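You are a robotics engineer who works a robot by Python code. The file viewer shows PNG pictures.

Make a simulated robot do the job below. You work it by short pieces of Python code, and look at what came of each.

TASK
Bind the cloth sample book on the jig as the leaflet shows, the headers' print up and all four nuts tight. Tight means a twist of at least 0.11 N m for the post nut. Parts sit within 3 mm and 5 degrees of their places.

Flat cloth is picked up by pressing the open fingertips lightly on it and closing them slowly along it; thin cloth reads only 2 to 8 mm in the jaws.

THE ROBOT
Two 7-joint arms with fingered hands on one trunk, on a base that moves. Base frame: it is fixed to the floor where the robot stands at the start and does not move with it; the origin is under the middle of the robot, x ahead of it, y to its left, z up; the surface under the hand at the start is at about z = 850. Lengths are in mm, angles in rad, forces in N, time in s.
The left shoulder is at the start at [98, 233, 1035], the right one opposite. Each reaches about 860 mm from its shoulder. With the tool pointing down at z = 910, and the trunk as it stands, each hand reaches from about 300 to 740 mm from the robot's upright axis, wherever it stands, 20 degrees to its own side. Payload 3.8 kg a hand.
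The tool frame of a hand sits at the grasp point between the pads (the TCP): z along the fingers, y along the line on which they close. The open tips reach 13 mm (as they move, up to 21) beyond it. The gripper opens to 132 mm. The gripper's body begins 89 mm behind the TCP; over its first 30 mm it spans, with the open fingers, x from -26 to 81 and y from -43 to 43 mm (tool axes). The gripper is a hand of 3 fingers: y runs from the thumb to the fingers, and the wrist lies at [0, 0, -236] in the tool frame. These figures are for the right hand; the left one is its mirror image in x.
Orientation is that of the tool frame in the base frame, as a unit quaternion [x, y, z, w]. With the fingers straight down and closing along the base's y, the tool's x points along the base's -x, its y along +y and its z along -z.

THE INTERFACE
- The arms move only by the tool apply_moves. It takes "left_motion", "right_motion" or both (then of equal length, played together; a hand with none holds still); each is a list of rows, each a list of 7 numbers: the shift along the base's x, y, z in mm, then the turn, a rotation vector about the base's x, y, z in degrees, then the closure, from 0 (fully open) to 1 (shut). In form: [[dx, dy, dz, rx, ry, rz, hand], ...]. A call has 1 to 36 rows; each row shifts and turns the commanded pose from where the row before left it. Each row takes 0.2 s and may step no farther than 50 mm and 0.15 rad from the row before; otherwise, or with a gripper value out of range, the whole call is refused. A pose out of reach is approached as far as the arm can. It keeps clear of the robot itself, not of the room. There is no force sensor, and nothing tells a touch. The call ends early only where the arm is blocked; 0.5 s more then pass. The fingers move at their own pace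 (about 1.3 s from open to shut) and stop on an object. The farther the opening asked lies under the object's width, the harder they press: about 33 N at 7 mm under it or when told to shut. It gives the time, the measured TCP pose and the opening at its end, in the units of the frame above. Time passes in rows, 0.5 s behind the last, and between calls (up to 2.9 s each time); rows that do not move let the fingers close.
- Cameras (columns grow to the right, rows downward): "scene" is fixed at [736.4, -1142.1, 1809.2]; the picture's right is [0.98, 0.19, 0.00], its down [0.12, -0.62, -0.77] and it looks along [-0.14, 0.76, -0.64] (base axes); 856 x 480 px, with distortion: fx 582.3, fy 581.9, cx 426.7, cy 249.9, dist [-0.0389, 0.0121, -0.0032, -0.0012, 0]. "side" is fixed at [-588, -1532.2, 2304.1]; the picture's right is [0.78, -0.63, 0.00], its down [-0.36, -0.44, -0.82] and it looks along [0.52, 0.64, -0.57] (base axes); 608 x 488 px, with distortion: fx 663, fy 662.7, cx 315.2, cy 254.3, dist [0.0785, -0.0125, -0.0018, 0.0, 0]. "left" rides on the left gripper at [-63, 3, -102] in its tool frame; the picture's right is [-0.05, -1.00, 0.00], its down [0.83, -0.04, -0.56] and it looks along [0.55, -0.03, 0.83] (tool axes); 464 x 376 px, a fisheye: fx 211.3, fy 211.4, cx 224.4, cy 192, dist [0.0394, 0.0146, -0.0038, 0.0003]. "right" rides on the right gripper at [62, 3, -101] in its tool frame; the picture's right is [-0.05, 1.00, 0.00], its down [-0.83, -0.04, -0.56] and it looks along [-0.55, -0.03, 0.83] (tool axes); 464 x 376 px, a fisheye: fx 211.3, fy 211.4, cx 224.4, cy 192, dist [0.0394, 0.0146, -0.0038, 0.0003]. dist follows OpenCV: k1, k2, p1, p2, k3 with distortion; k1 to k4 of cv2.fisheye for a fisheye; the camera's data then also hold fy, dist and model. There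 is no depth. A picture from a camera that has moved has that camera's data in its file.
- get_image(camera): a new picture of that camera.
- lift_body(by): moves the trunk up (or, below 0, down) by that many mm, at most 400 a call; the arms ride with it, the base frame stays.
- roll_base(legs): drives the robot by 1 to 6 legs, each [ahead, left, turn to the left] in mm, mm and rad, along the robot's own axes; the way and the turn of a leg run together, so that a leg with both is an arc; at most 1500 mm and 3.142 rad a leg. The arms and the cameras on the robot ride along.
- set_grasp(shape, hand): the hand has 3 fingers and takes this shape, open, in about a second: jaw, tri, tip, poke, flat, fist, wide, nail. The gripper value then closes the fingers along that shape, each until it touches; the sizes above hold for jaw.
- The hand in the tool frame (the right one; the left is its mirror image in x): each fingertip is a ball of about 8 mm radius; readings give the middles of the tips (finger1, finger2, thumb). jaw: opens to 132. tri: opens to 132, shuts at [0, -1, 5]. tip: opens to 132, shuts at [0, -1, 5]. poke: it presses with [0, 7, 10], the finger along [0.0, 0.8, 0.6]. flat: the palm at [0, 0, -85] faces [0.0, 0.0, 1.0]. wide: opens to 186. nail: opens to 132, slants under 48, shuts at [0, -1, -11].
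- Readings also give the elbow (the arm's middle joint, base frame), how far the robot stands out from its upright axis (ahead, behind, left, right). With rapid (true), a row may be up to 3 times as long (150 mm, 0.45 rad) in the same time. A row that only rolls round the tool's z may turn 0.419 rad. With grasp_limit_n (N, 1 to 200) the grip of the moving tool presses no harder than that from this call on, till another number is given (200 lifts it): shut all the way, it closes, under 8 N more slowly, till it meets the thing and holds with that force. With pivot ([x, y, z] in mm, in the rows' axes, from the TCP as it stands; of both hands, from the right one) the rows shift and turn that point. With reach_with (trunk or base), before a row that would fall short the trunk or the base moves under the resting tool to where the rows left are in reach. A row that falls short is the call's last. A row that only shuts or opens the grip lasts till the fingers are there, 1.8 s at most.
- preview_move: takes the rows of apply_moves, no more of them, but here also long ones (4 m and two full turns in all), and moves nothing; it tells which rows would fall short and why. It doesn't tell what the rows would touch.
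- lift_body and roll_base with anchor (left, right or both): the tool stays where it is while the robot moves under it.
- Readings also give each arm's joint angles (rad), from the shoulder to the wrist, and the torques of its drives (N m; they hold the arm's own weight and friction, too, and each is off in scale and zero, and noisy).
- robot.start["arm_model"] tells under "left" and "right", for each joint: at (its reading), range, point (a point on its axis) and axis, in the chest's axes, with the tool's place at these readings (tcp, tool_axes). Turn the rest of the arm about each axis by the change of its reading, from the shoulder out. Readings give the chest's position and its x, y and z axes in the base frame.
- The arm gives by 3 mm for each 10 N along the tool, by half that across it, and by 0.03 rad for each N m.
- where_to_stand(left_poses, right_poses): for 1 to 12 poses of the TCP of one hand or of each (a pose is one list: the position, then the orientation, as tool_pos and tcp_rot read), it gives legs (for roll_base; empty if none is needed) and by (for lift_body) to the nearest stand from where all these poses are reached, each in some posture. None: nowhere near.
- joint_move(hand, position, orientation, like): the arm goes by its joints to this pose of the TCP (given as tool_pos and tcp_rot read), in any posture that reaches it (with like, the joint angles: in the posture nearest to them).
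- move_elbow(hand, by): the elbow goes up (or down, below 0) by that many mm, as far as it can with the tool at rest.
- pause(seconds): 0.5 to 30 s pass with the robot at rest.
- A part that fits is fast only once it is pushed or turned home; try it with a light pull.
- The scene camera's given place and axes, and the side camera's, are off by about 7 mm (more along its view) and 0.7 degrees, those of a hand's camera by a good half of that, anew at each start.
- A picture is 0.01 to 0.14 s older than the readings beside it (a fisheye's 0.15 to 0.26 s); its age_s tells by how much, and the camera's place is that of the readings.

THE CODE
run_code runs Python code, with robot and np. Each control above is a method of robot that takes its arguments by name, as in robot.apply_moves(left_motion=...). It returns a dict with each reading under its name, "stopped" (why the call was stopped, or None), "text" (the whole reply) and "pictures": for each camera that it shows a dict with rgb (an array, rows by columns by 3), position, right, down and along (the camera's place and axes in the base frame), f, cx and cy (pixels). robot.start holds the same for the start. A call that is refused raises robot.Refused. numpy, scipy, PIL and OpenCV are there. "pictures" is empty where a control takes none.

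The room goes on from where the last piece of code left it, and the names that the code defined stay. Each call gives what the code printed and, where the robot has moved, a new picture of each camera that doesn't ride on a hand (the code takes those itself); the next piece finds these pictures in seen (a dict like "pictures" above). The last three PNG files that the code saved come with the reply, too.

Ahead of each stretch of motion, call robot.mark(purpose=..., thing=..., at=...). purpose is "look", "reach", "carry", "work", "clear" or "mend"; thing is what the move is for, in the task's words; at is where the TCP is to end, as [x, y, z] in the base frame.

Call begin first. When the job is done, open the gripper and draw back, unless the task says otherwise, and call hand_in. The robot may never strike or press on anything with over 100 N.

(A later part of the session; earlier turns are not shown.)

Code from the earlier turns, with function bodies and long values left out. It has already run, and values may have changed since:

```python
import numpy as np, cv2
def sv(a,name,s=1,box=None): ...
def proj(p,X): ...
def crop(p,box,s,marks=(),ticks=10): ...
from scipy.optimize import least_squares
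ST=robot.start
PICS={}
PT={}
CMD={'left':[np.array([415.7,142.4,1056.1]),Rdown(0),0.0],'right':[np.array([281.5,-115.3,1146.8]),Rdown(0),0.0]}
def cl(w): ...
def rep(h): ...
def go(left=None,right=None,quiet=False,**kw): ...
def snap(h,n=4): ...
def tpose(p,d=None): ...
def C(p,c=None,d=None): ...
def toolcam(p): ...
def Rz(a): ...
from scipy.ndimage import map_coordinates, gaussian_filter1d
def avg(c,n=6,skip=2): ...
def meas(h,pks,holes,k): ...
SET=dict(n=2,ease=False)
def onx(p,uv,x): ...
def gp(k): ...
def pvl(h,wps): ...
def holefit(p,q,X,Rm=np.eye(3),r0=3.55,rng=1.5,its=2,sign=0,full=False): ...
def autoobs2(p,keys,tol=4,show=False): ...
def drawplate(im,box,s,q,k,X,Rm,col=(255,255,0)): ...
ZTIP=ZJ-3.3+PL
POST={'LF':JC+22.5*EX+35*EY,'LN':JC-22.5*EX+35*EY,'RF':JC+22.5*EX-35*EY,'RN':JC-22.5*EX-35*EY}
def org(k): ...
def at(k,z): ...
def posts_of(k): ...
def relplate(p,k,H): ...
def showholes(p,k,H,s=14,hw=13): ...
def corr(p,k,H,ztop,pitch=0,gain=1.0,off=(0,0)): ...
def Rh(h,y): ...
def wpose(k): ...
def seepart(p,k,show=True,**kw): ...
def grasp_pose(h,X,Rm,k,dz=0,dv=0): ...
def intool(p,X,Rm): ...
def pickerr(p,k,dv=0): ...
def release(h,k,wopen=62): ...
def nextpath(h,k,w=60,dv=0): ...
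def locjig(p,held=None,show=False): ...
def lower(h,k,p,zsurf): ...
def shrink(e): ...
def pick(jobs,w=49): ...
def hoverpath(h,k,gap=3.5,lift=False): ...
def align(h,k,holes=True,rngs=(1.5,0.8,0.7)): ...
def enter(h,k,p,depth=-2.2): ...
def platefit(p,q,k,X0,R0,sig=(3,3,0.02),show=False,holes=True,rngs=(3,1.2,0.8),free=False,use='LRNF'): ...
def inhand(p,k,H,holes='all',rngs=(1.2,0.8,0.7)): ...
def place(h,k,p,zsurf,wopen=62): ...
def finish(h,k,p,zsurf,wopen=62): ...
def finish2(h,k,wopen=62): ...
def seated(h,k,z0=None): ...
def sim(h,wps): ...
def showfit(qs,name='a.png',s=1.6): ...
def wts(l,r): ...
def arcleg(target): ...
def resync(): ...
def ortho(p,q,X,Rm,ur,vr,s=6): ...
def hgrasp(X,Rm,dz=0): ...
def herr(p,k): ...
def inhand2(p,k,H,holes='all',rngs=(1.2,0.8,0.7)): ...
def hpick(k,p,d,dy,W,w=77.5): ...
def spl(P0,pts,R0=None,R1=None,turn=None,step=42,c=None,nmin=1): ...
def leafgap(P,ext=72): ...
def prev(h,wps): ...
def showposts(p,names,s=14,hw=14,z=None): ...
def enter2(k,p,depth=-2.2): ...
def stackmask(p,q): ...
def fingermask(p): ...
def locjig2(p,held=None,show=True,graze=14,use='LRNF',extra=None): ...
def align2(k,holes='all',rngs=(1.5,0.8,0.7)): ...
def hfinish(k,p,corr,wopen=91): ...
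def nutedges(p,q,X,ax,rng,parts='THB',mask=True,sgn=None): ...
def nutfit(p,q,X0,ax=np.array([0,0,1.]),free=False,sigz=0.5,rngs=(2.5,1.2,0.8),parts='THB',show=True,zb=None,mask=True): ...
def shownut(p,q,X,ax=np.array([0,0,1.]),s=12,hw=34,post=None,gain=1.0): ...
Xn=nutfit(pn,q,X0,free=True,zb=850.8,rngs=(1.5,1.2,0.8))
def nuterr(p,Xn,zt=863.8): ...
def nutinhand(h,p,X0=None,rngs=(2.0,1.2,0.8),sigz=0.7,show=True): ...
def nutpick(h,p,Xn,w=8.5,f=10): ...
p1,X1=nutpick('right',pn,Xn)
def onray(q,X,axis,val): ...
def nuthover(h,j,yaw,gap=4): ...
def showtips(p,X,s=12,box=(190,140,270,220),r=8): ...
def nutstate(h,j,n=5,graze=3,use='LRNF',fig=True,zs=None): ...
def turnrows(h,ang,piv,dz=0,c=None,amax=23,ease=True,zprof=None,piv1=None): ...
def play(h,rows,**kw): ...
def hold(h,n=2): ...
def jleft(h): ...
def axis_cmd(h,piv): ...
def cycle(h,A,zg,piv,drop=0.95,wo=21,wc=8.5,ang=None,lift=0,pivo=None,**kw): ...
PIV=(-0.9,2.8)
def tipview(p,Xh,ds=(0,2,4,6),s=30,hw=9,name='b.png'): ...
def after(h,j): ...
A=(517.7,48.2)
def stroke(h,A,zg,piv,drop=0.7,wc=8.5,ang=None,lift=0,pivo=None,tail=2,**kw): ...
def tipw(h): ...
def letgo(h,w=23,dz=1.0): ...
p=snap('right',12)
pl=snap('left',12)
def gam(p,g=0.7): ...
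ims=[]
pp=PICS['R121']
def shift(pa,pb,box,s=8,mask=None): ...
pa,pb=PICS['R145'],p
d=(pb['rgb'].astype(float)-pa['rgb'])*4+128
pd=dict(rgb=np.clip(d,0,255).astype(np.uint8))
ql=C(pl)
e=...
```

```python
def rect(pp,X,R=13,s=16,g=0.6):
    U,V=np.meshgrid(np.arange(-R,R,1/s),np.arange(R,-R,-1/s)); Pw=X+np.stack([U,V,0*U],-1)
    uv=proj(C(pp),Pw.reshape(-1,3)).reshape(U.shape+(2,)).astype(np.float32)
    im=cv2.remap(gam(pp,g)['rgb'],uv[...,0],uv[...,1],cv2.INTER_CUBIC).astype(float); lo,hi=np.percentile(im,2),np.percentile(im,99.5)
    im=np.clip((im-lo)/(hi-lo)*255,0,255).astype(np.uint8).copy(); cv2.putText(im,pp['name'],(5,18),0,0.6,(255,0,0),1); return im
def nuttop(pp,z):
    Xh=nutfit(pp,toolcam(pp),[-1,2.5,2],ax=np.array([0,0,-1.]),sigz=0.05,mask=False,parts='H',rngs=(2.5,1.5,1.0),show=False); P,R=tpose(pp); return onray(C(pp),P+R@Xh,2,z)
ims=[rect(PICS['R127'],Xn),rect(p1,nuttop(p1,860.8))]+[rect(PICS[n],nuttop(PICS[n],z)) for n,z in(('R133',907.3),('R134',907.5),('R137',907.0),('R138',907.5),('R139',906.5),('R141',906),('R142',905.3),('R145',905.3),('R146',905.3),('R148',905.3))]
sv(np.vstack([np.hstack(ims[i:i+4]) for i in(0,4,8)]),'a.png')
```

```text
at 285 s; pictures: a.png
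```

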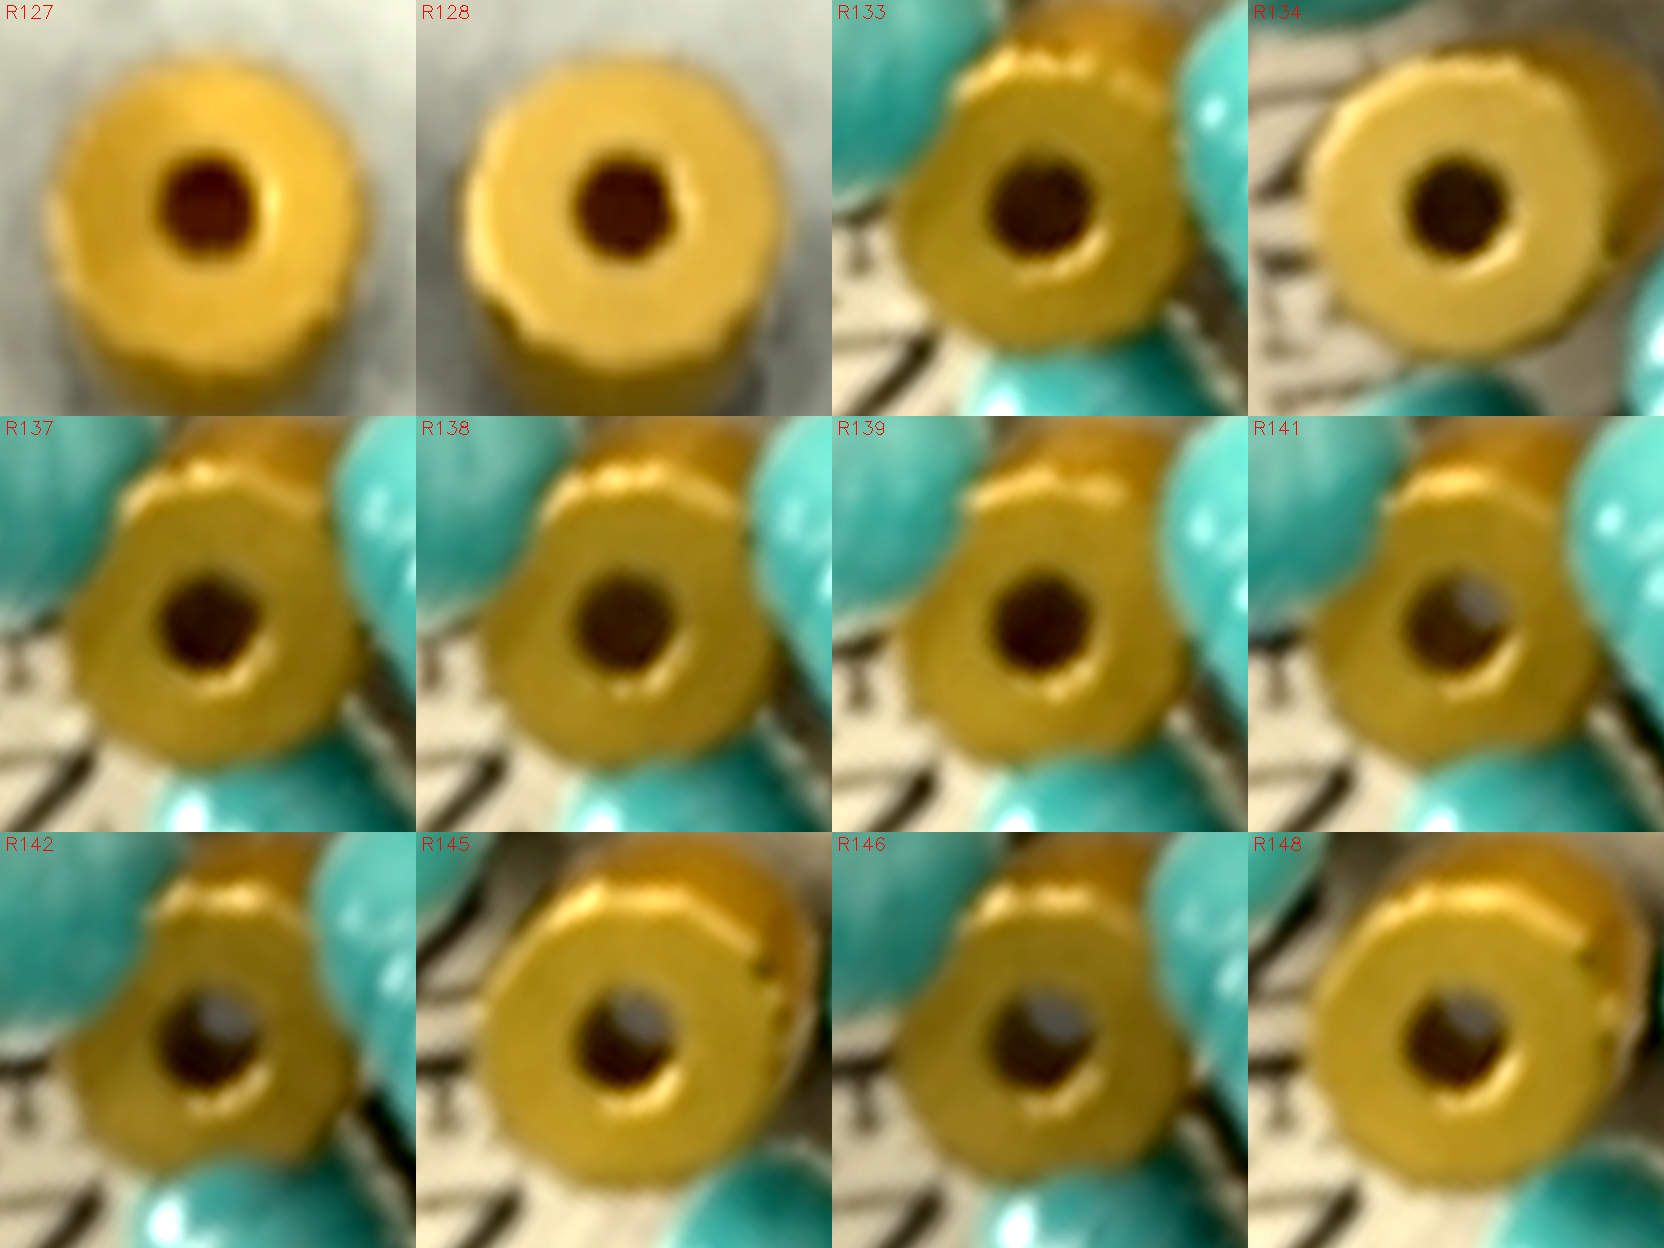

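```python
r=play('right',[[0,0,0,0,0,0,float(cl(8.5))]]+[[0,0,0,0,0,0,float(cl(8.5))]]*3); rep('right'); print('tipw',tipw('right'))
pA,XA,W,Wp=nutstate('right','RN',n=8,fig=False); oA=tipview(pA,XA,s=24,name=None)
go(right=[dict(d=(0,0,3.2),n=2),SET]); print('tipw',tipw('right'))
pB,XB,W,Wp=nutstate('right','RN',n=8); oB=tipview(pB,XB,s=24,name=None); sv(np.vstack([oA,oB]),'b.png')
```

```text
right t 286.1 pos [515.6  48.4 906.4] err [-0.19 -2.03 -0.2 ] rot err [-0.21  0.14 -0.12] yaw -121.7 w 16.1 tips [[12.4, 12.8, 4.2], [-12.1, 14.1, 5.4], [-0.6, -14.3, 1.3]] q [1.738, 0.543, -1.147, 1.993, 1.513, -1.712, 2.88] tau [14.71, 2.5, 6.14, 0.36, -0.02, 0.02, 0.05] stop None
tipw 11.8
  locjig2 R150 d [-0.65  0.89 -0.13] [-0.08 -0.02  0.02] true-cmd [-0.71 -0.58 -0.61]
  TCP [515.07  49.86 905.99] yaw -121.7 tilt [-0.08 -0.36] | nut in hand [-1.56  2.59  2.  ] nut-post [-0.54 -0.88] bottom-tip -7.31 | if on post: top 905.70 side 0.01 tau7 0.05 w 16.1
right t 287.0 pos [514.8  49.4 909.4] err [-0.99 -1.03 -0.4 ] rot err [-0.21  0.14 -0.12] yaw -121.7 w 13.2 tips [[12.4, 12.8, 4.2], [-11.9, 12.9, 5.0], [-0.3, -13.7, 2.4]] q [1.744, 0.543, -1.141, 1.993, 1.52, -1.716, 2.88] tau [15.57, 3.2, 6.98, 0.48, 0.06, -0.15, 0.04] stop None
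tipw 10.6
  locjig2 R151 d [-0.23  0.7  -0.17] [-0.06 -0.02  0.06] true-cmd [-0.81 -0.35 -1.32]
  TCP [514.98  50.09 908.48] yaw -121.7 tilt [-0.1  -0.35] | nut in hand [-0.47  2.44  2.  ] nut-post [-0.19  0.36] bottom-tip -4.83 | if on post: top 906.16 side 0.36 tau7 0.04 w 13.2
at 287 s; pictures: scene, side, a.png, b.png
```

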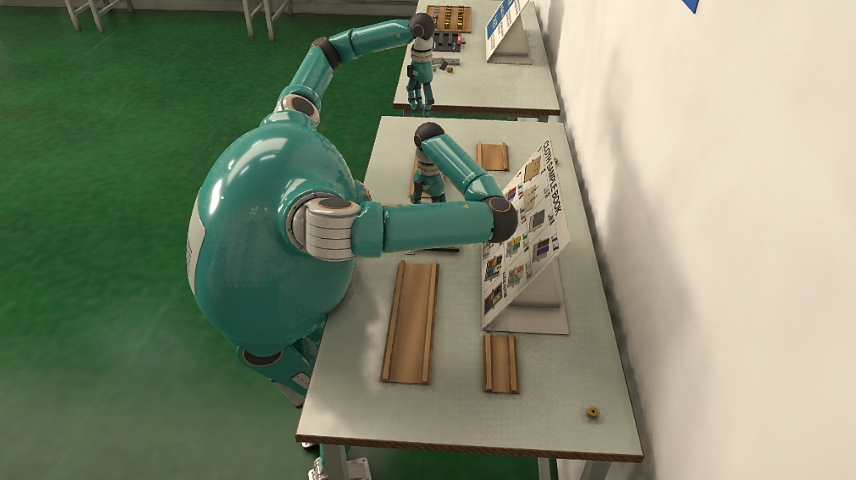

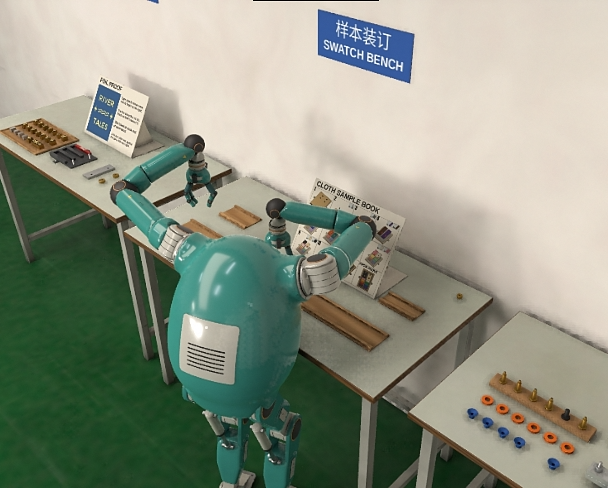

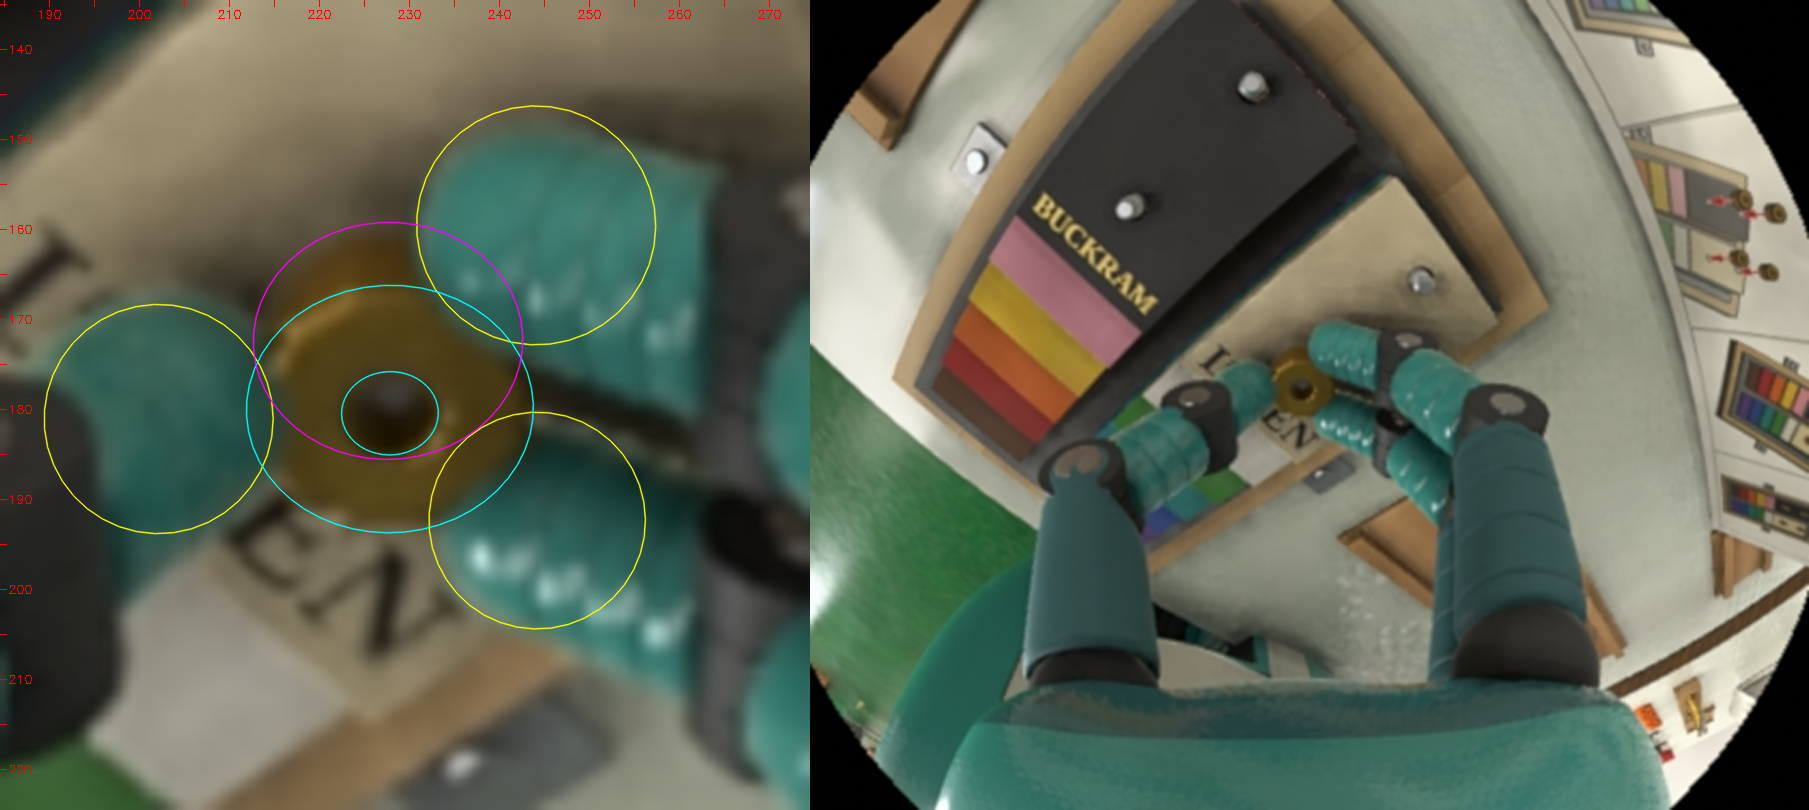

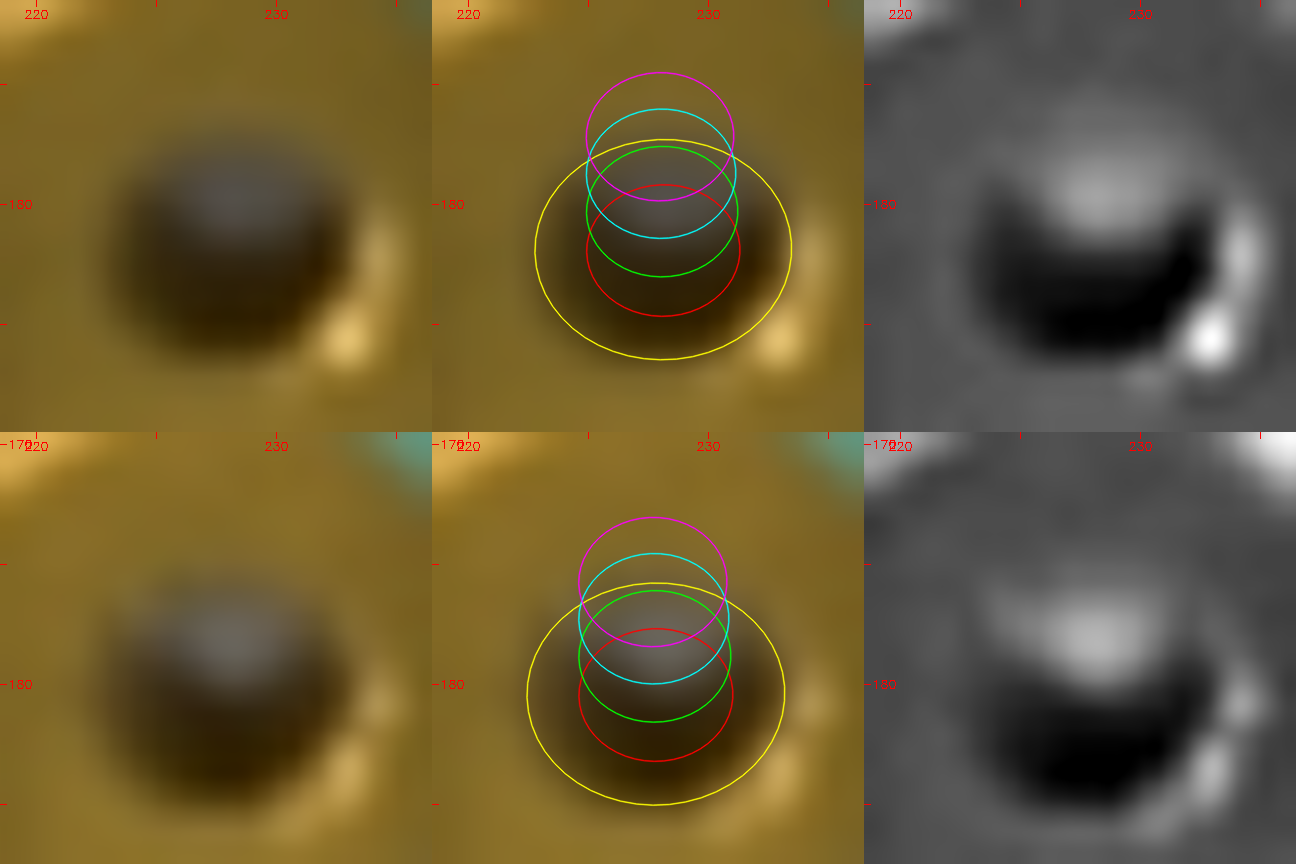

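```python
r=play('right',[[0,0,0,0,0,0,float(cl(23))],[0,0,-1.0,0,0,0,float(cl(23))],[0,0,0,0,0,0,float(cl(23))]]); print(r['clock'],tipw('right'),ST['right_grip_width'])
def stroke(h,A,zg,piv,drop=0.7,wc=0,ang=None,lift=0,pivo=None,tail=2,back=None,wait=1,**kw):
    P,R,c=CMD[h]; ccw=jleft(h)[1]-1 if back is None else back; ang=ccw if ang is None else ang; pivo=piv if pivo is None else pivo
    rows=[]; n=int(np.ceil(ccw/23+1-1e-6)); w=np.ones(n); w[0]=w[-1]=0.5; s=np.cumsum(w)/w.sum(); Pp=P; sp=0
    off0=P[:2]-(np.array(A[:2])-(R@np.r_[piv[:2],0])[:2])
    for i,t in enumerate(s):
        b=min(1,(i+1)/2,(n-1-i)/2); pv_=np.array(piv[:2])*(1-b)+np.array(pivo[:2])*b; tz=np.clip((i+1-(n-3))/3,0,1)
        Ri=Rz(ccw*t)@R; Pi=np.r_[np.array(A[:2])-(Ri@np.r_[pv_,0])[:2]+off0*(1-t),P[2]+(zg-P[2])*tz+lift*b]
        rows.append([float(x) for x in np.r_[Pi-Pp,0,0,ccw*(t-sp),c]]); Pp=Pi; sp=t
    rows+=[[0,0,0,0,0,0,float(cl(wc))]]*(1+wait)
    save=CMD[h]; CMD[h]=[Pp,Ri,cl(wc)]; rows+=turnrows(h,-ang,piv,dz=-drop); rows+=hold(h,tail); CMD[h]=save
    assert len(rows)<=36,len(rows)
    return play(h,rows,**kw)
if ST['right_grip_width']>19:
    r=stroke('right',A,906.8,PIV,back=315,tail=0,wait=2,grasp_limit_n=10); p,Xh=after('right','RN'); print('tipw',tipw('right'))
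    sv(np.hstack([rect(pp,nuttop(pp,905.3)) for pp in (PICS['R148'],pA,pB,p)]),'c.png')
```

```text
288.6 22.9 23.4
right t 296.9 pos [508.3  50.  907.9] err [-7.49 -0.43  1.8 ] rot err [-0.11  0.2  -0.28] yaw -121.8 w 1.2 tips [[12.5, -4.7, -2.0], [-12.5, 3.8, 3.2], [-0.3, -7.4, 3.7]] q [1.723, 0.524, -1.126, 1.997, 1.504, -1.735, 2.892] tau [14.08, 6.03, 4.41, -1.88, -2.11, -1.29, 0.07] stop None
  locjig2 R152 d [-0.11 -0.97  0.1 ] [-0.2   0.04  1.05] true-cmd [-6.57 -1.14  1.94]
  TCP [509.21  49.29 908.04] yaw -120.8 tilt [-0.27 -0.33] | nut in hand [-0.85  0.31  2.  ] nut-post [-7.97  0.36] bottom-tip -5.26 | if on post: top 912.87 side 6.83 tau7 0.07 w 1.2
tipw -9.1
at 297 s; pictures: scene, side, a.png, b.png, c.png
```

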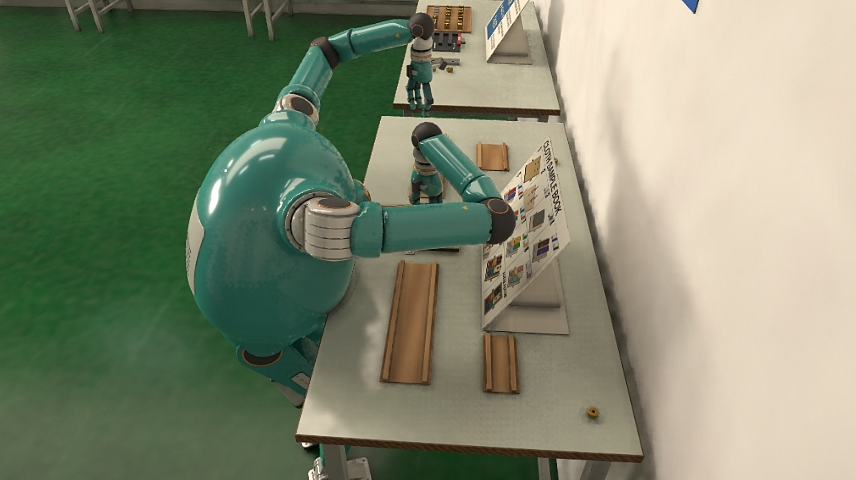

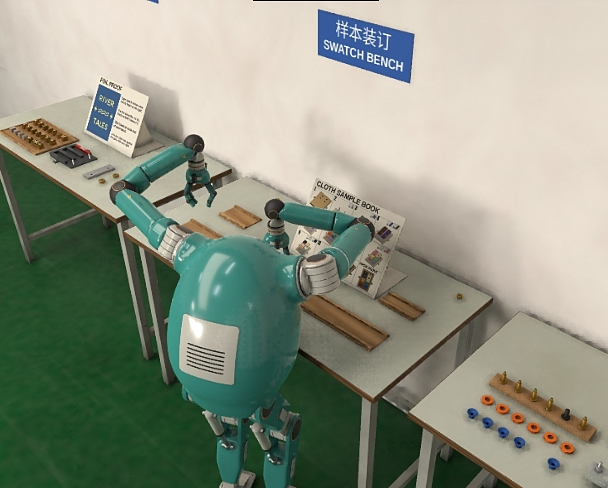

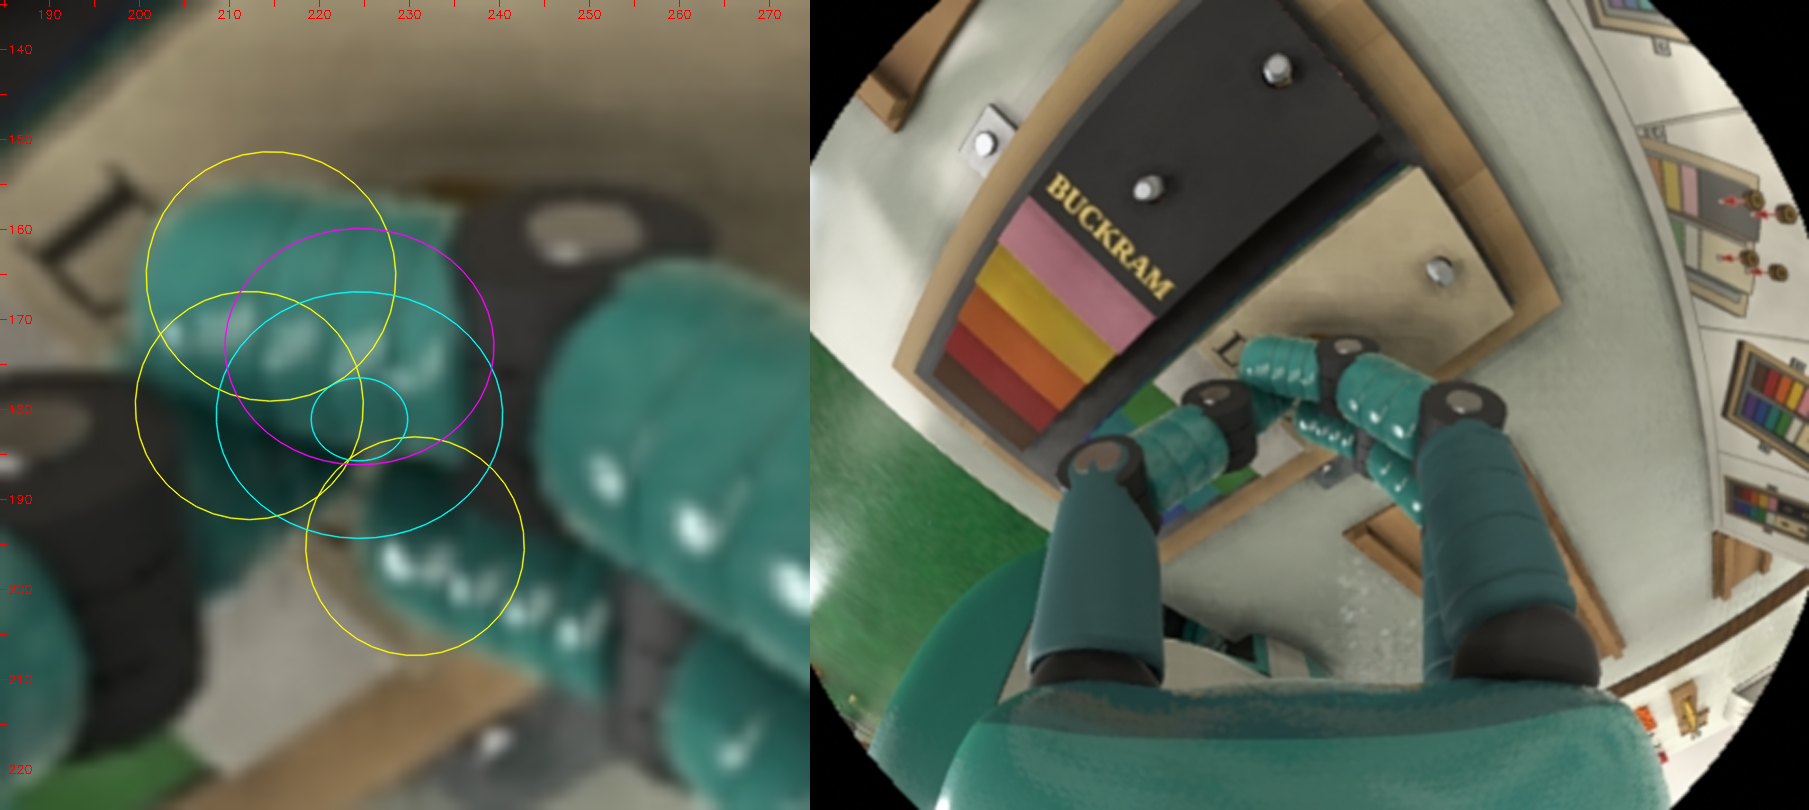

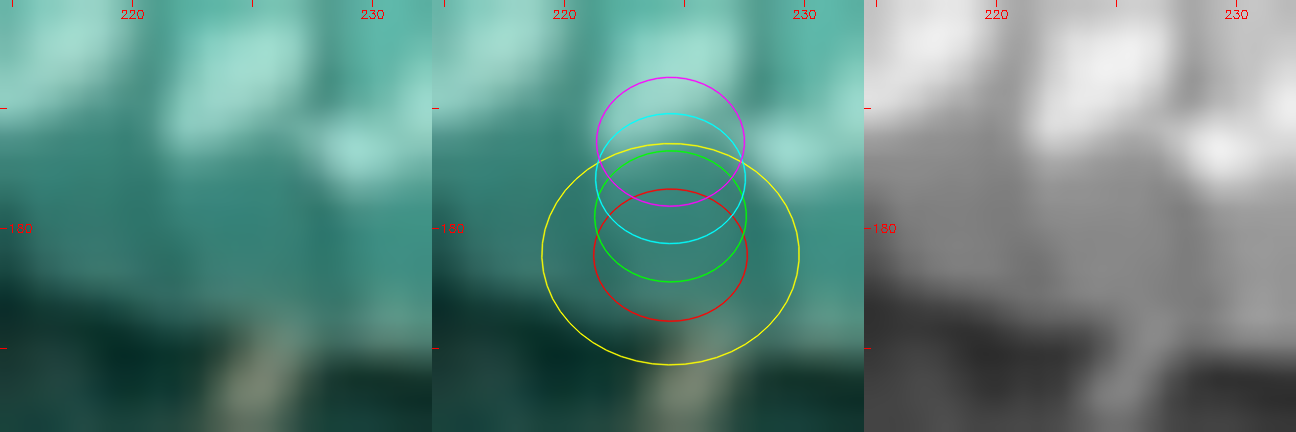

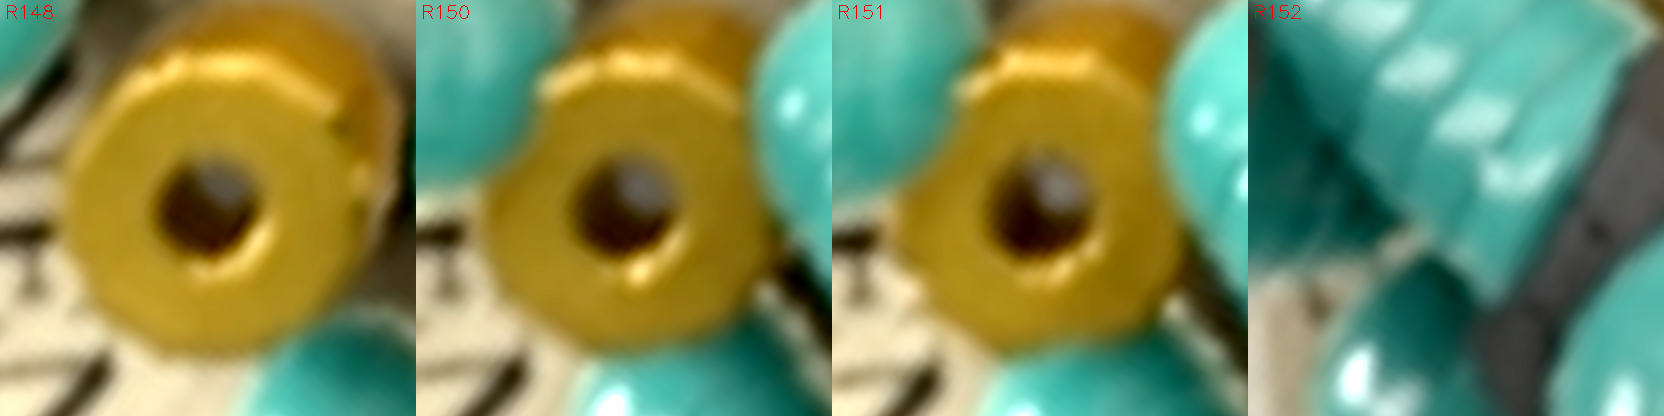

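```python
robot.mark(purpose='mend',thing='fingers slid off the post nut',at=(CMD['right'][0]+[0,0,14]).tolist())
go(right=[dict(d=(0,0,6),n=1),dict(d=(0,0,8),n=1,c=cl(26)),dict(n=4,ease=False)])
p=snap('right',10); locjig2(p,None,graze=3)
Xw=nutfit(p,C(p),np.r_[POST['RN'][:2],905.3],sigz=0.05,parts='H',mask=False,rngs=(3,1.5,1))
sv(np.hstack([shownut(p,C(p),Xw,hw=30,s=13,post='RN',gain=1.5)]),'a.png'); sv(p['rgb'],'b.png',2.2)
sv(np.hstack([rect(pp,nuttop(pp,905.3)) for pp in (PICS['R148'],)]+[rect(p,Xw)]),'c.png',1.5)
```

```text
right t 298.6 pos [505.   55.2 923. ] err [-10.79   4.77   2.9 ] rot err [ 0.18  0.62 -0.12] yaw -121.7 w 26.9 tips [[11.6, 11.8, 1.6], [-12.9, 22.5, 4.1], [-0.1, -21.3, 3.7]] q [1.745, 0.52, -1.101, 1.988, 1.534, -1.744, 2.894] tau [12.3, 10.67, 1.69, -2.38, -1.63, -4.69, 0.08] stop None
jig d [-1.47  0.96  0.74] [-0.02  0.1  -0.03] dims [-0.11  0.18  0.3   0.  ] n [80, 66, 19, 0] med res px [0.09, 0.05, 0.59, None]
  locjig2 R153 d [ 1.39 -1.01 -0.84] [ 0.02 -0.1   0.03] true-cmd [-9.5   4.37  2.48]
nut [518.43  46.52 905.3 ]  {'H': (15, -0.04, 0.25)}
at 299 s; pictures: scene, side, a.png, b.png, c.png
```

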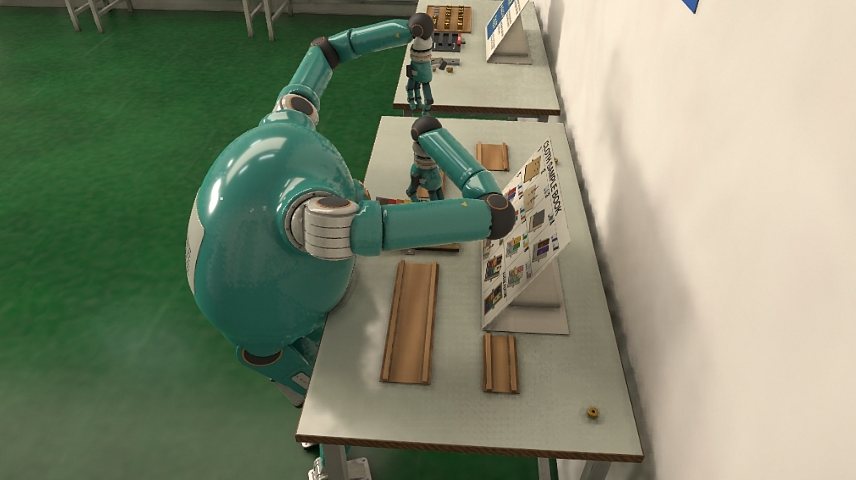

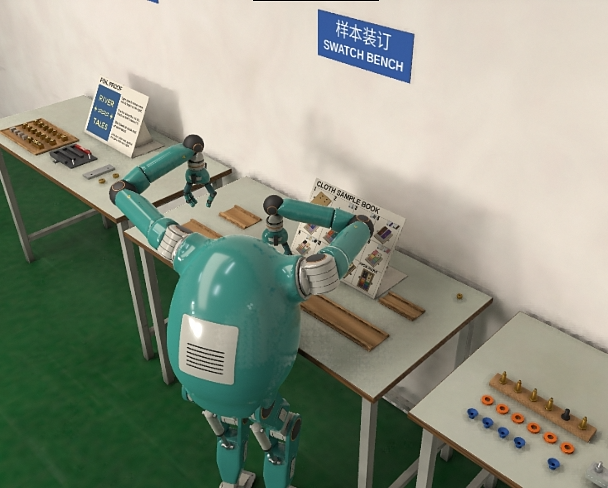

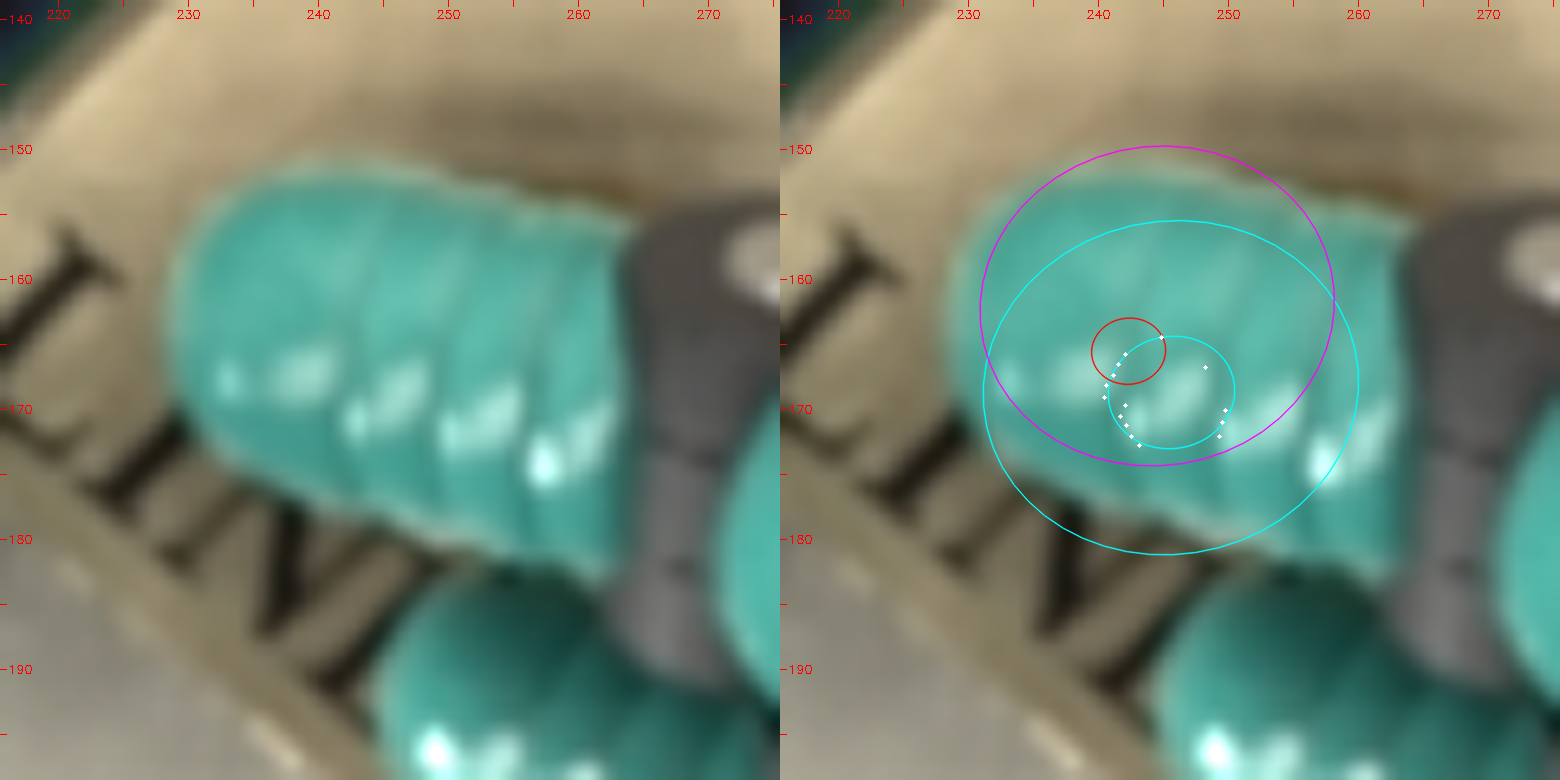

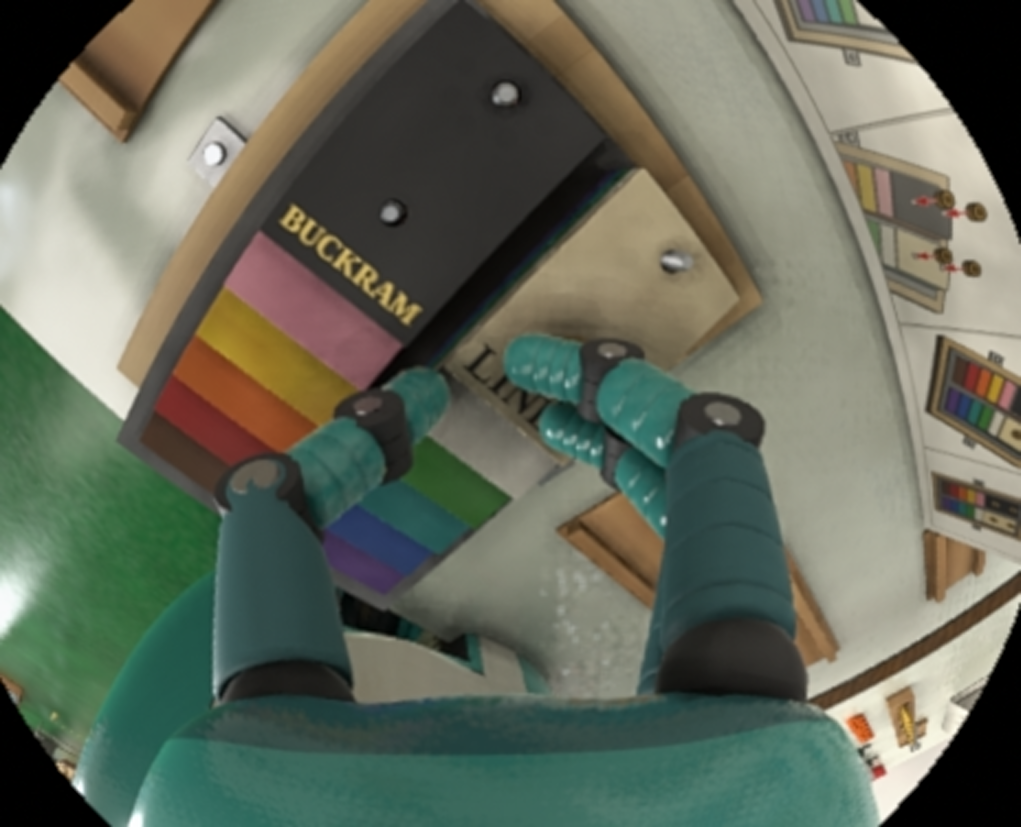

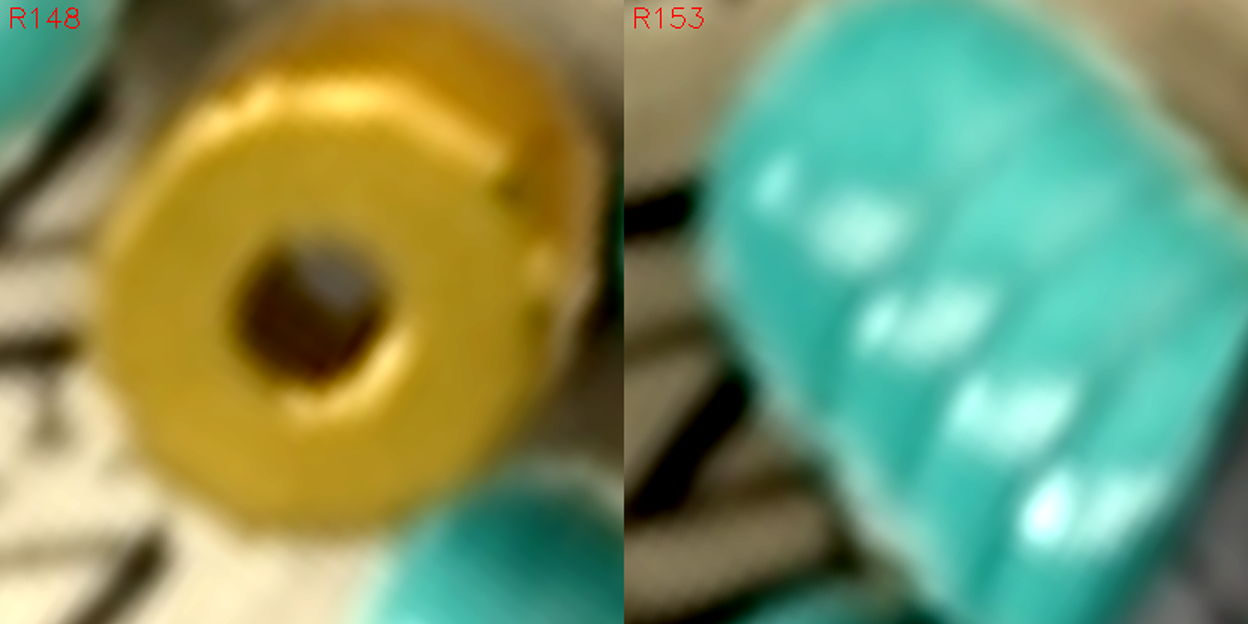

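```python
pl=snap('left',12); sc=avg('scene',8); sd=avg('side',8)
p=snap('right',12)
sv(np.hstack([cv2.resize(gam(PICS['R148'],0.8)['rgb'],None,fx=1.9,fy=1.9,interpolation=cv2.INTER_CUBIC),cv2.resize(gam(p,0.8)['rgb'],None,fx=1.9,fy=1.9,interpolation=cv2.INTER_CUBIC)]),'a.png')
sv(np.hstack([crop(gam(PICS['L149'],0.8),(310,150,464,310),5),crop(gam(pl,0.8),(310,150,464,310),5)]),'b.png')
sv(crop(sc,(350,160,490,270),8),'c.png')
print(ST['text'])
```

```text
clock: 298.6
left_tool_pos: [422.9, 405.7, 1040.2]
left_tcp_rot: [-0.32, 0.947, -0.003, -0.001]
left_grip_width: 40.3
left_shape: jaw
left_fingertips: [[-11.1, 28.6, 5.1], [11.8, 27.5, 4.7], [0.0, -29.0, 3.8]]
left_joint angles: [1.388, 1.555, -0.616, 1.784, -1.374, 1.895, -0.803]
left_joint torques: [7.56, 9.08, 3.52, -1.04, -0.08, -0.02, 0.03]
left_elbow: [142.1, 410.4, 1176.4]
right_tool_pos: [505.0, 55.2, 923.0]
right_tcp_rot: [0.873, 0.487, -0.004, -0.004]
right_grip_width: 26.9
right_shape: jaw
right_fingertips: [[11.6, 11.8, 1.6], [-12.9, 22.5, 4.1], [-0.1, -21.3, 3.7]]
right_joint angles: [1.745, 0.52, -1.101, 1.988, 1.534, -1.744, 2.894]
right_joint torques: [12.3, 10.67, 1.69, -2.38, -1.63, -4.69, 0.08]
right_elbow: [692.4, -177.6, 1106.4]
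right joints allow a turn about the tool's z of: [0.0, -5.76]
trunk travel left (down, up): [-425.0, 56.0]
robot x, y, heading: [229.3, -150.3, 0.526]
stands out: [536.0, 280.0, 594.0, 322.0]
chest position: [243.1, -137.3, 1129.9]
chest axes: [[0.8146, 0.4714, -0.3379], [-0.5014, 0.8652, -0.0017], [0.2916, 0.1708, 0.9412]]
at 299 s; pictures: a.png, b.png, c.png
```

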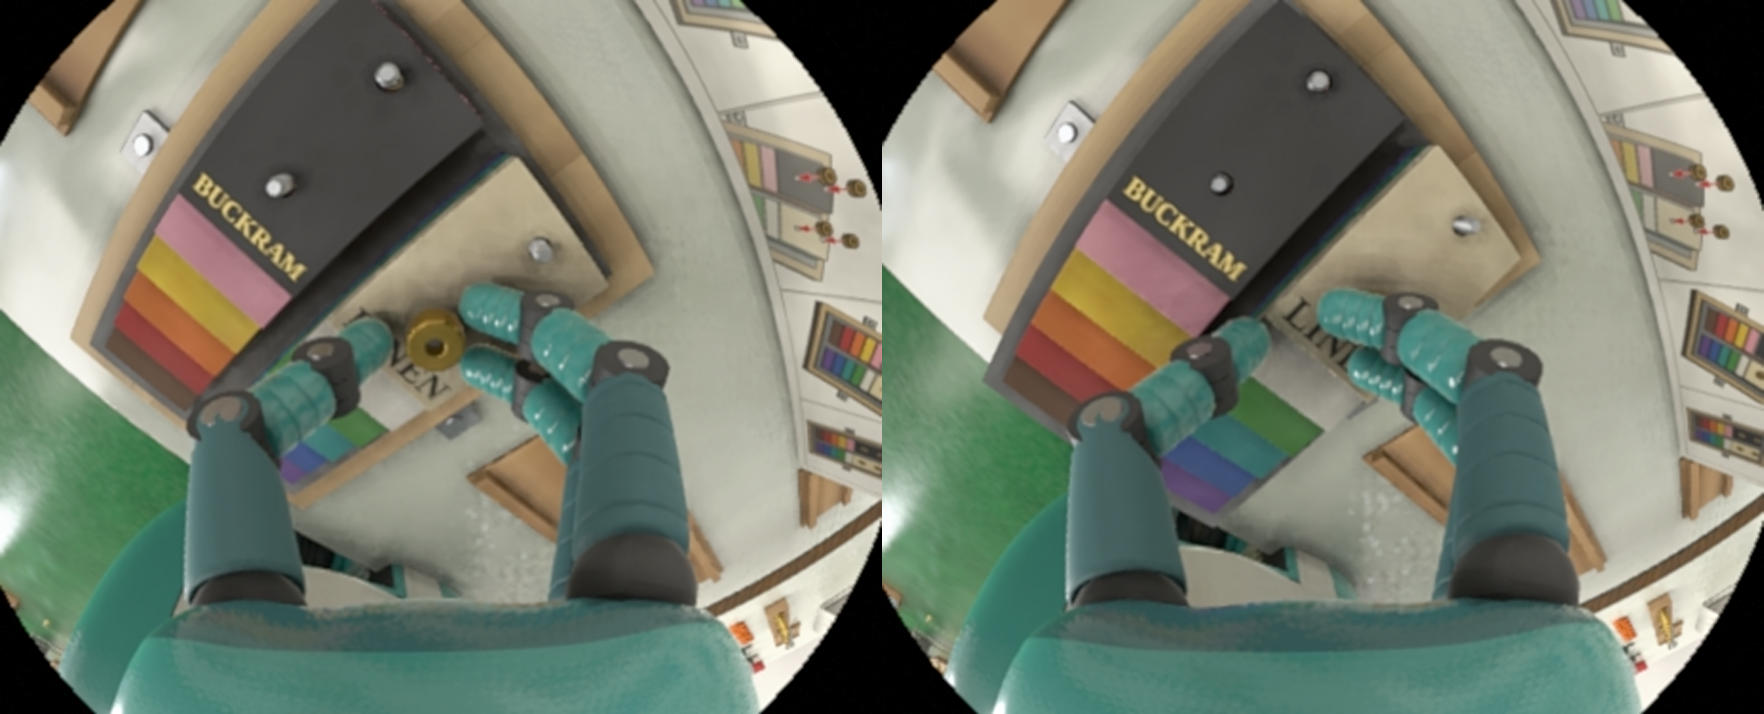

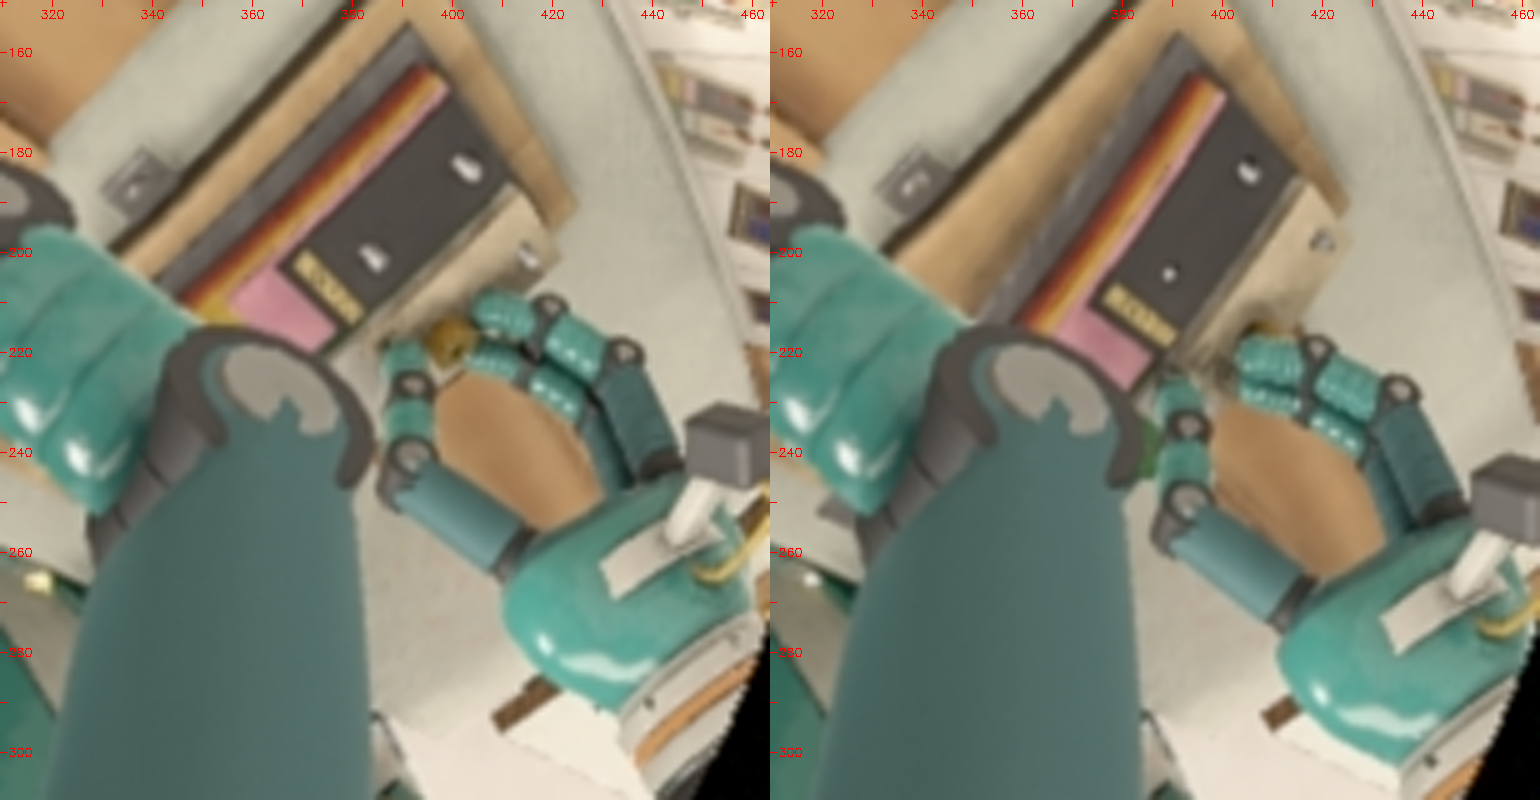

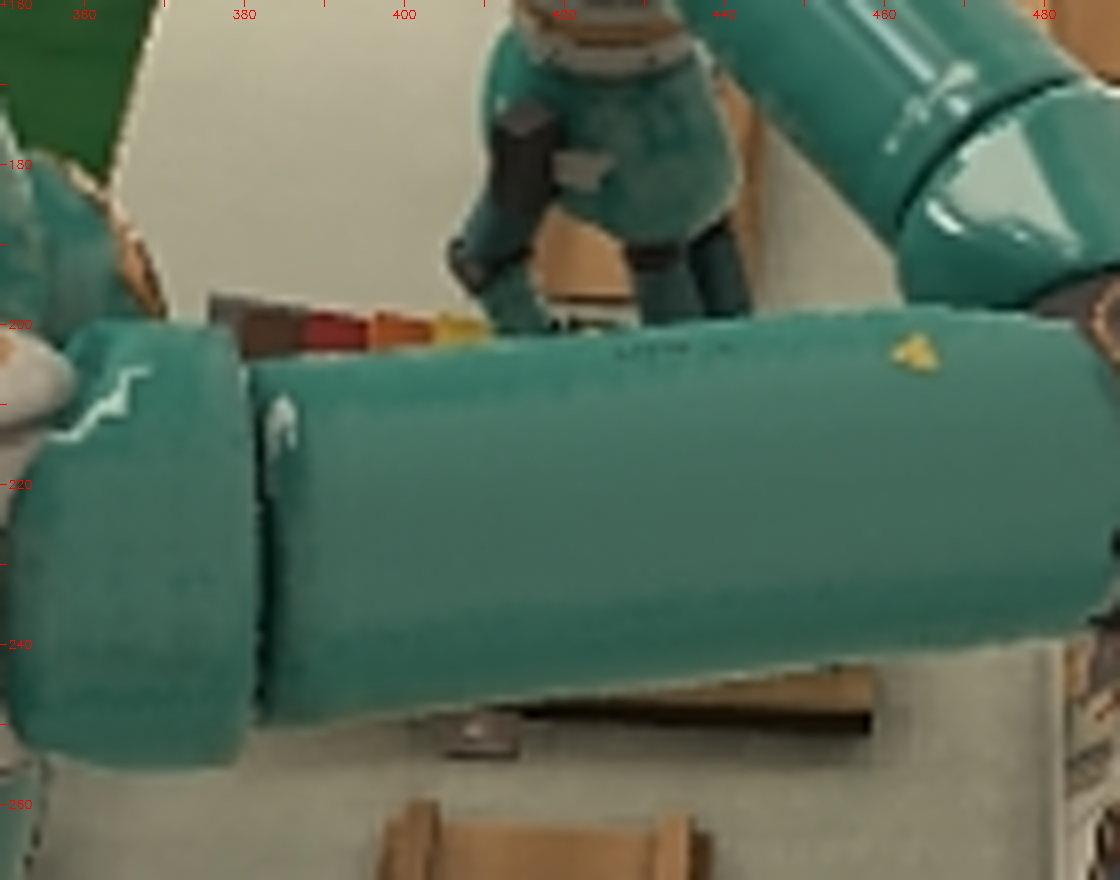

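```python
locjig2(p,None,graze=3,use='LF')
sv(crop(gam(p,0.75),(40,0,360,300),5),'a.png')
```

```text
jig d [-1.13  1.16  0.07] [ 0.01 -0.01 -0.06] dims [ 0. -0.  0.  0.] n [65, 66, 0, 0] med res px [0.07, 0.04, None, None]
  locjig2 R155 d [ 1.18 -1.21 -0.06] [-0.01  0.01  0.06] true-cmd [-9.71  4.18  3.26]
at 299 s; pictures: a.png
```

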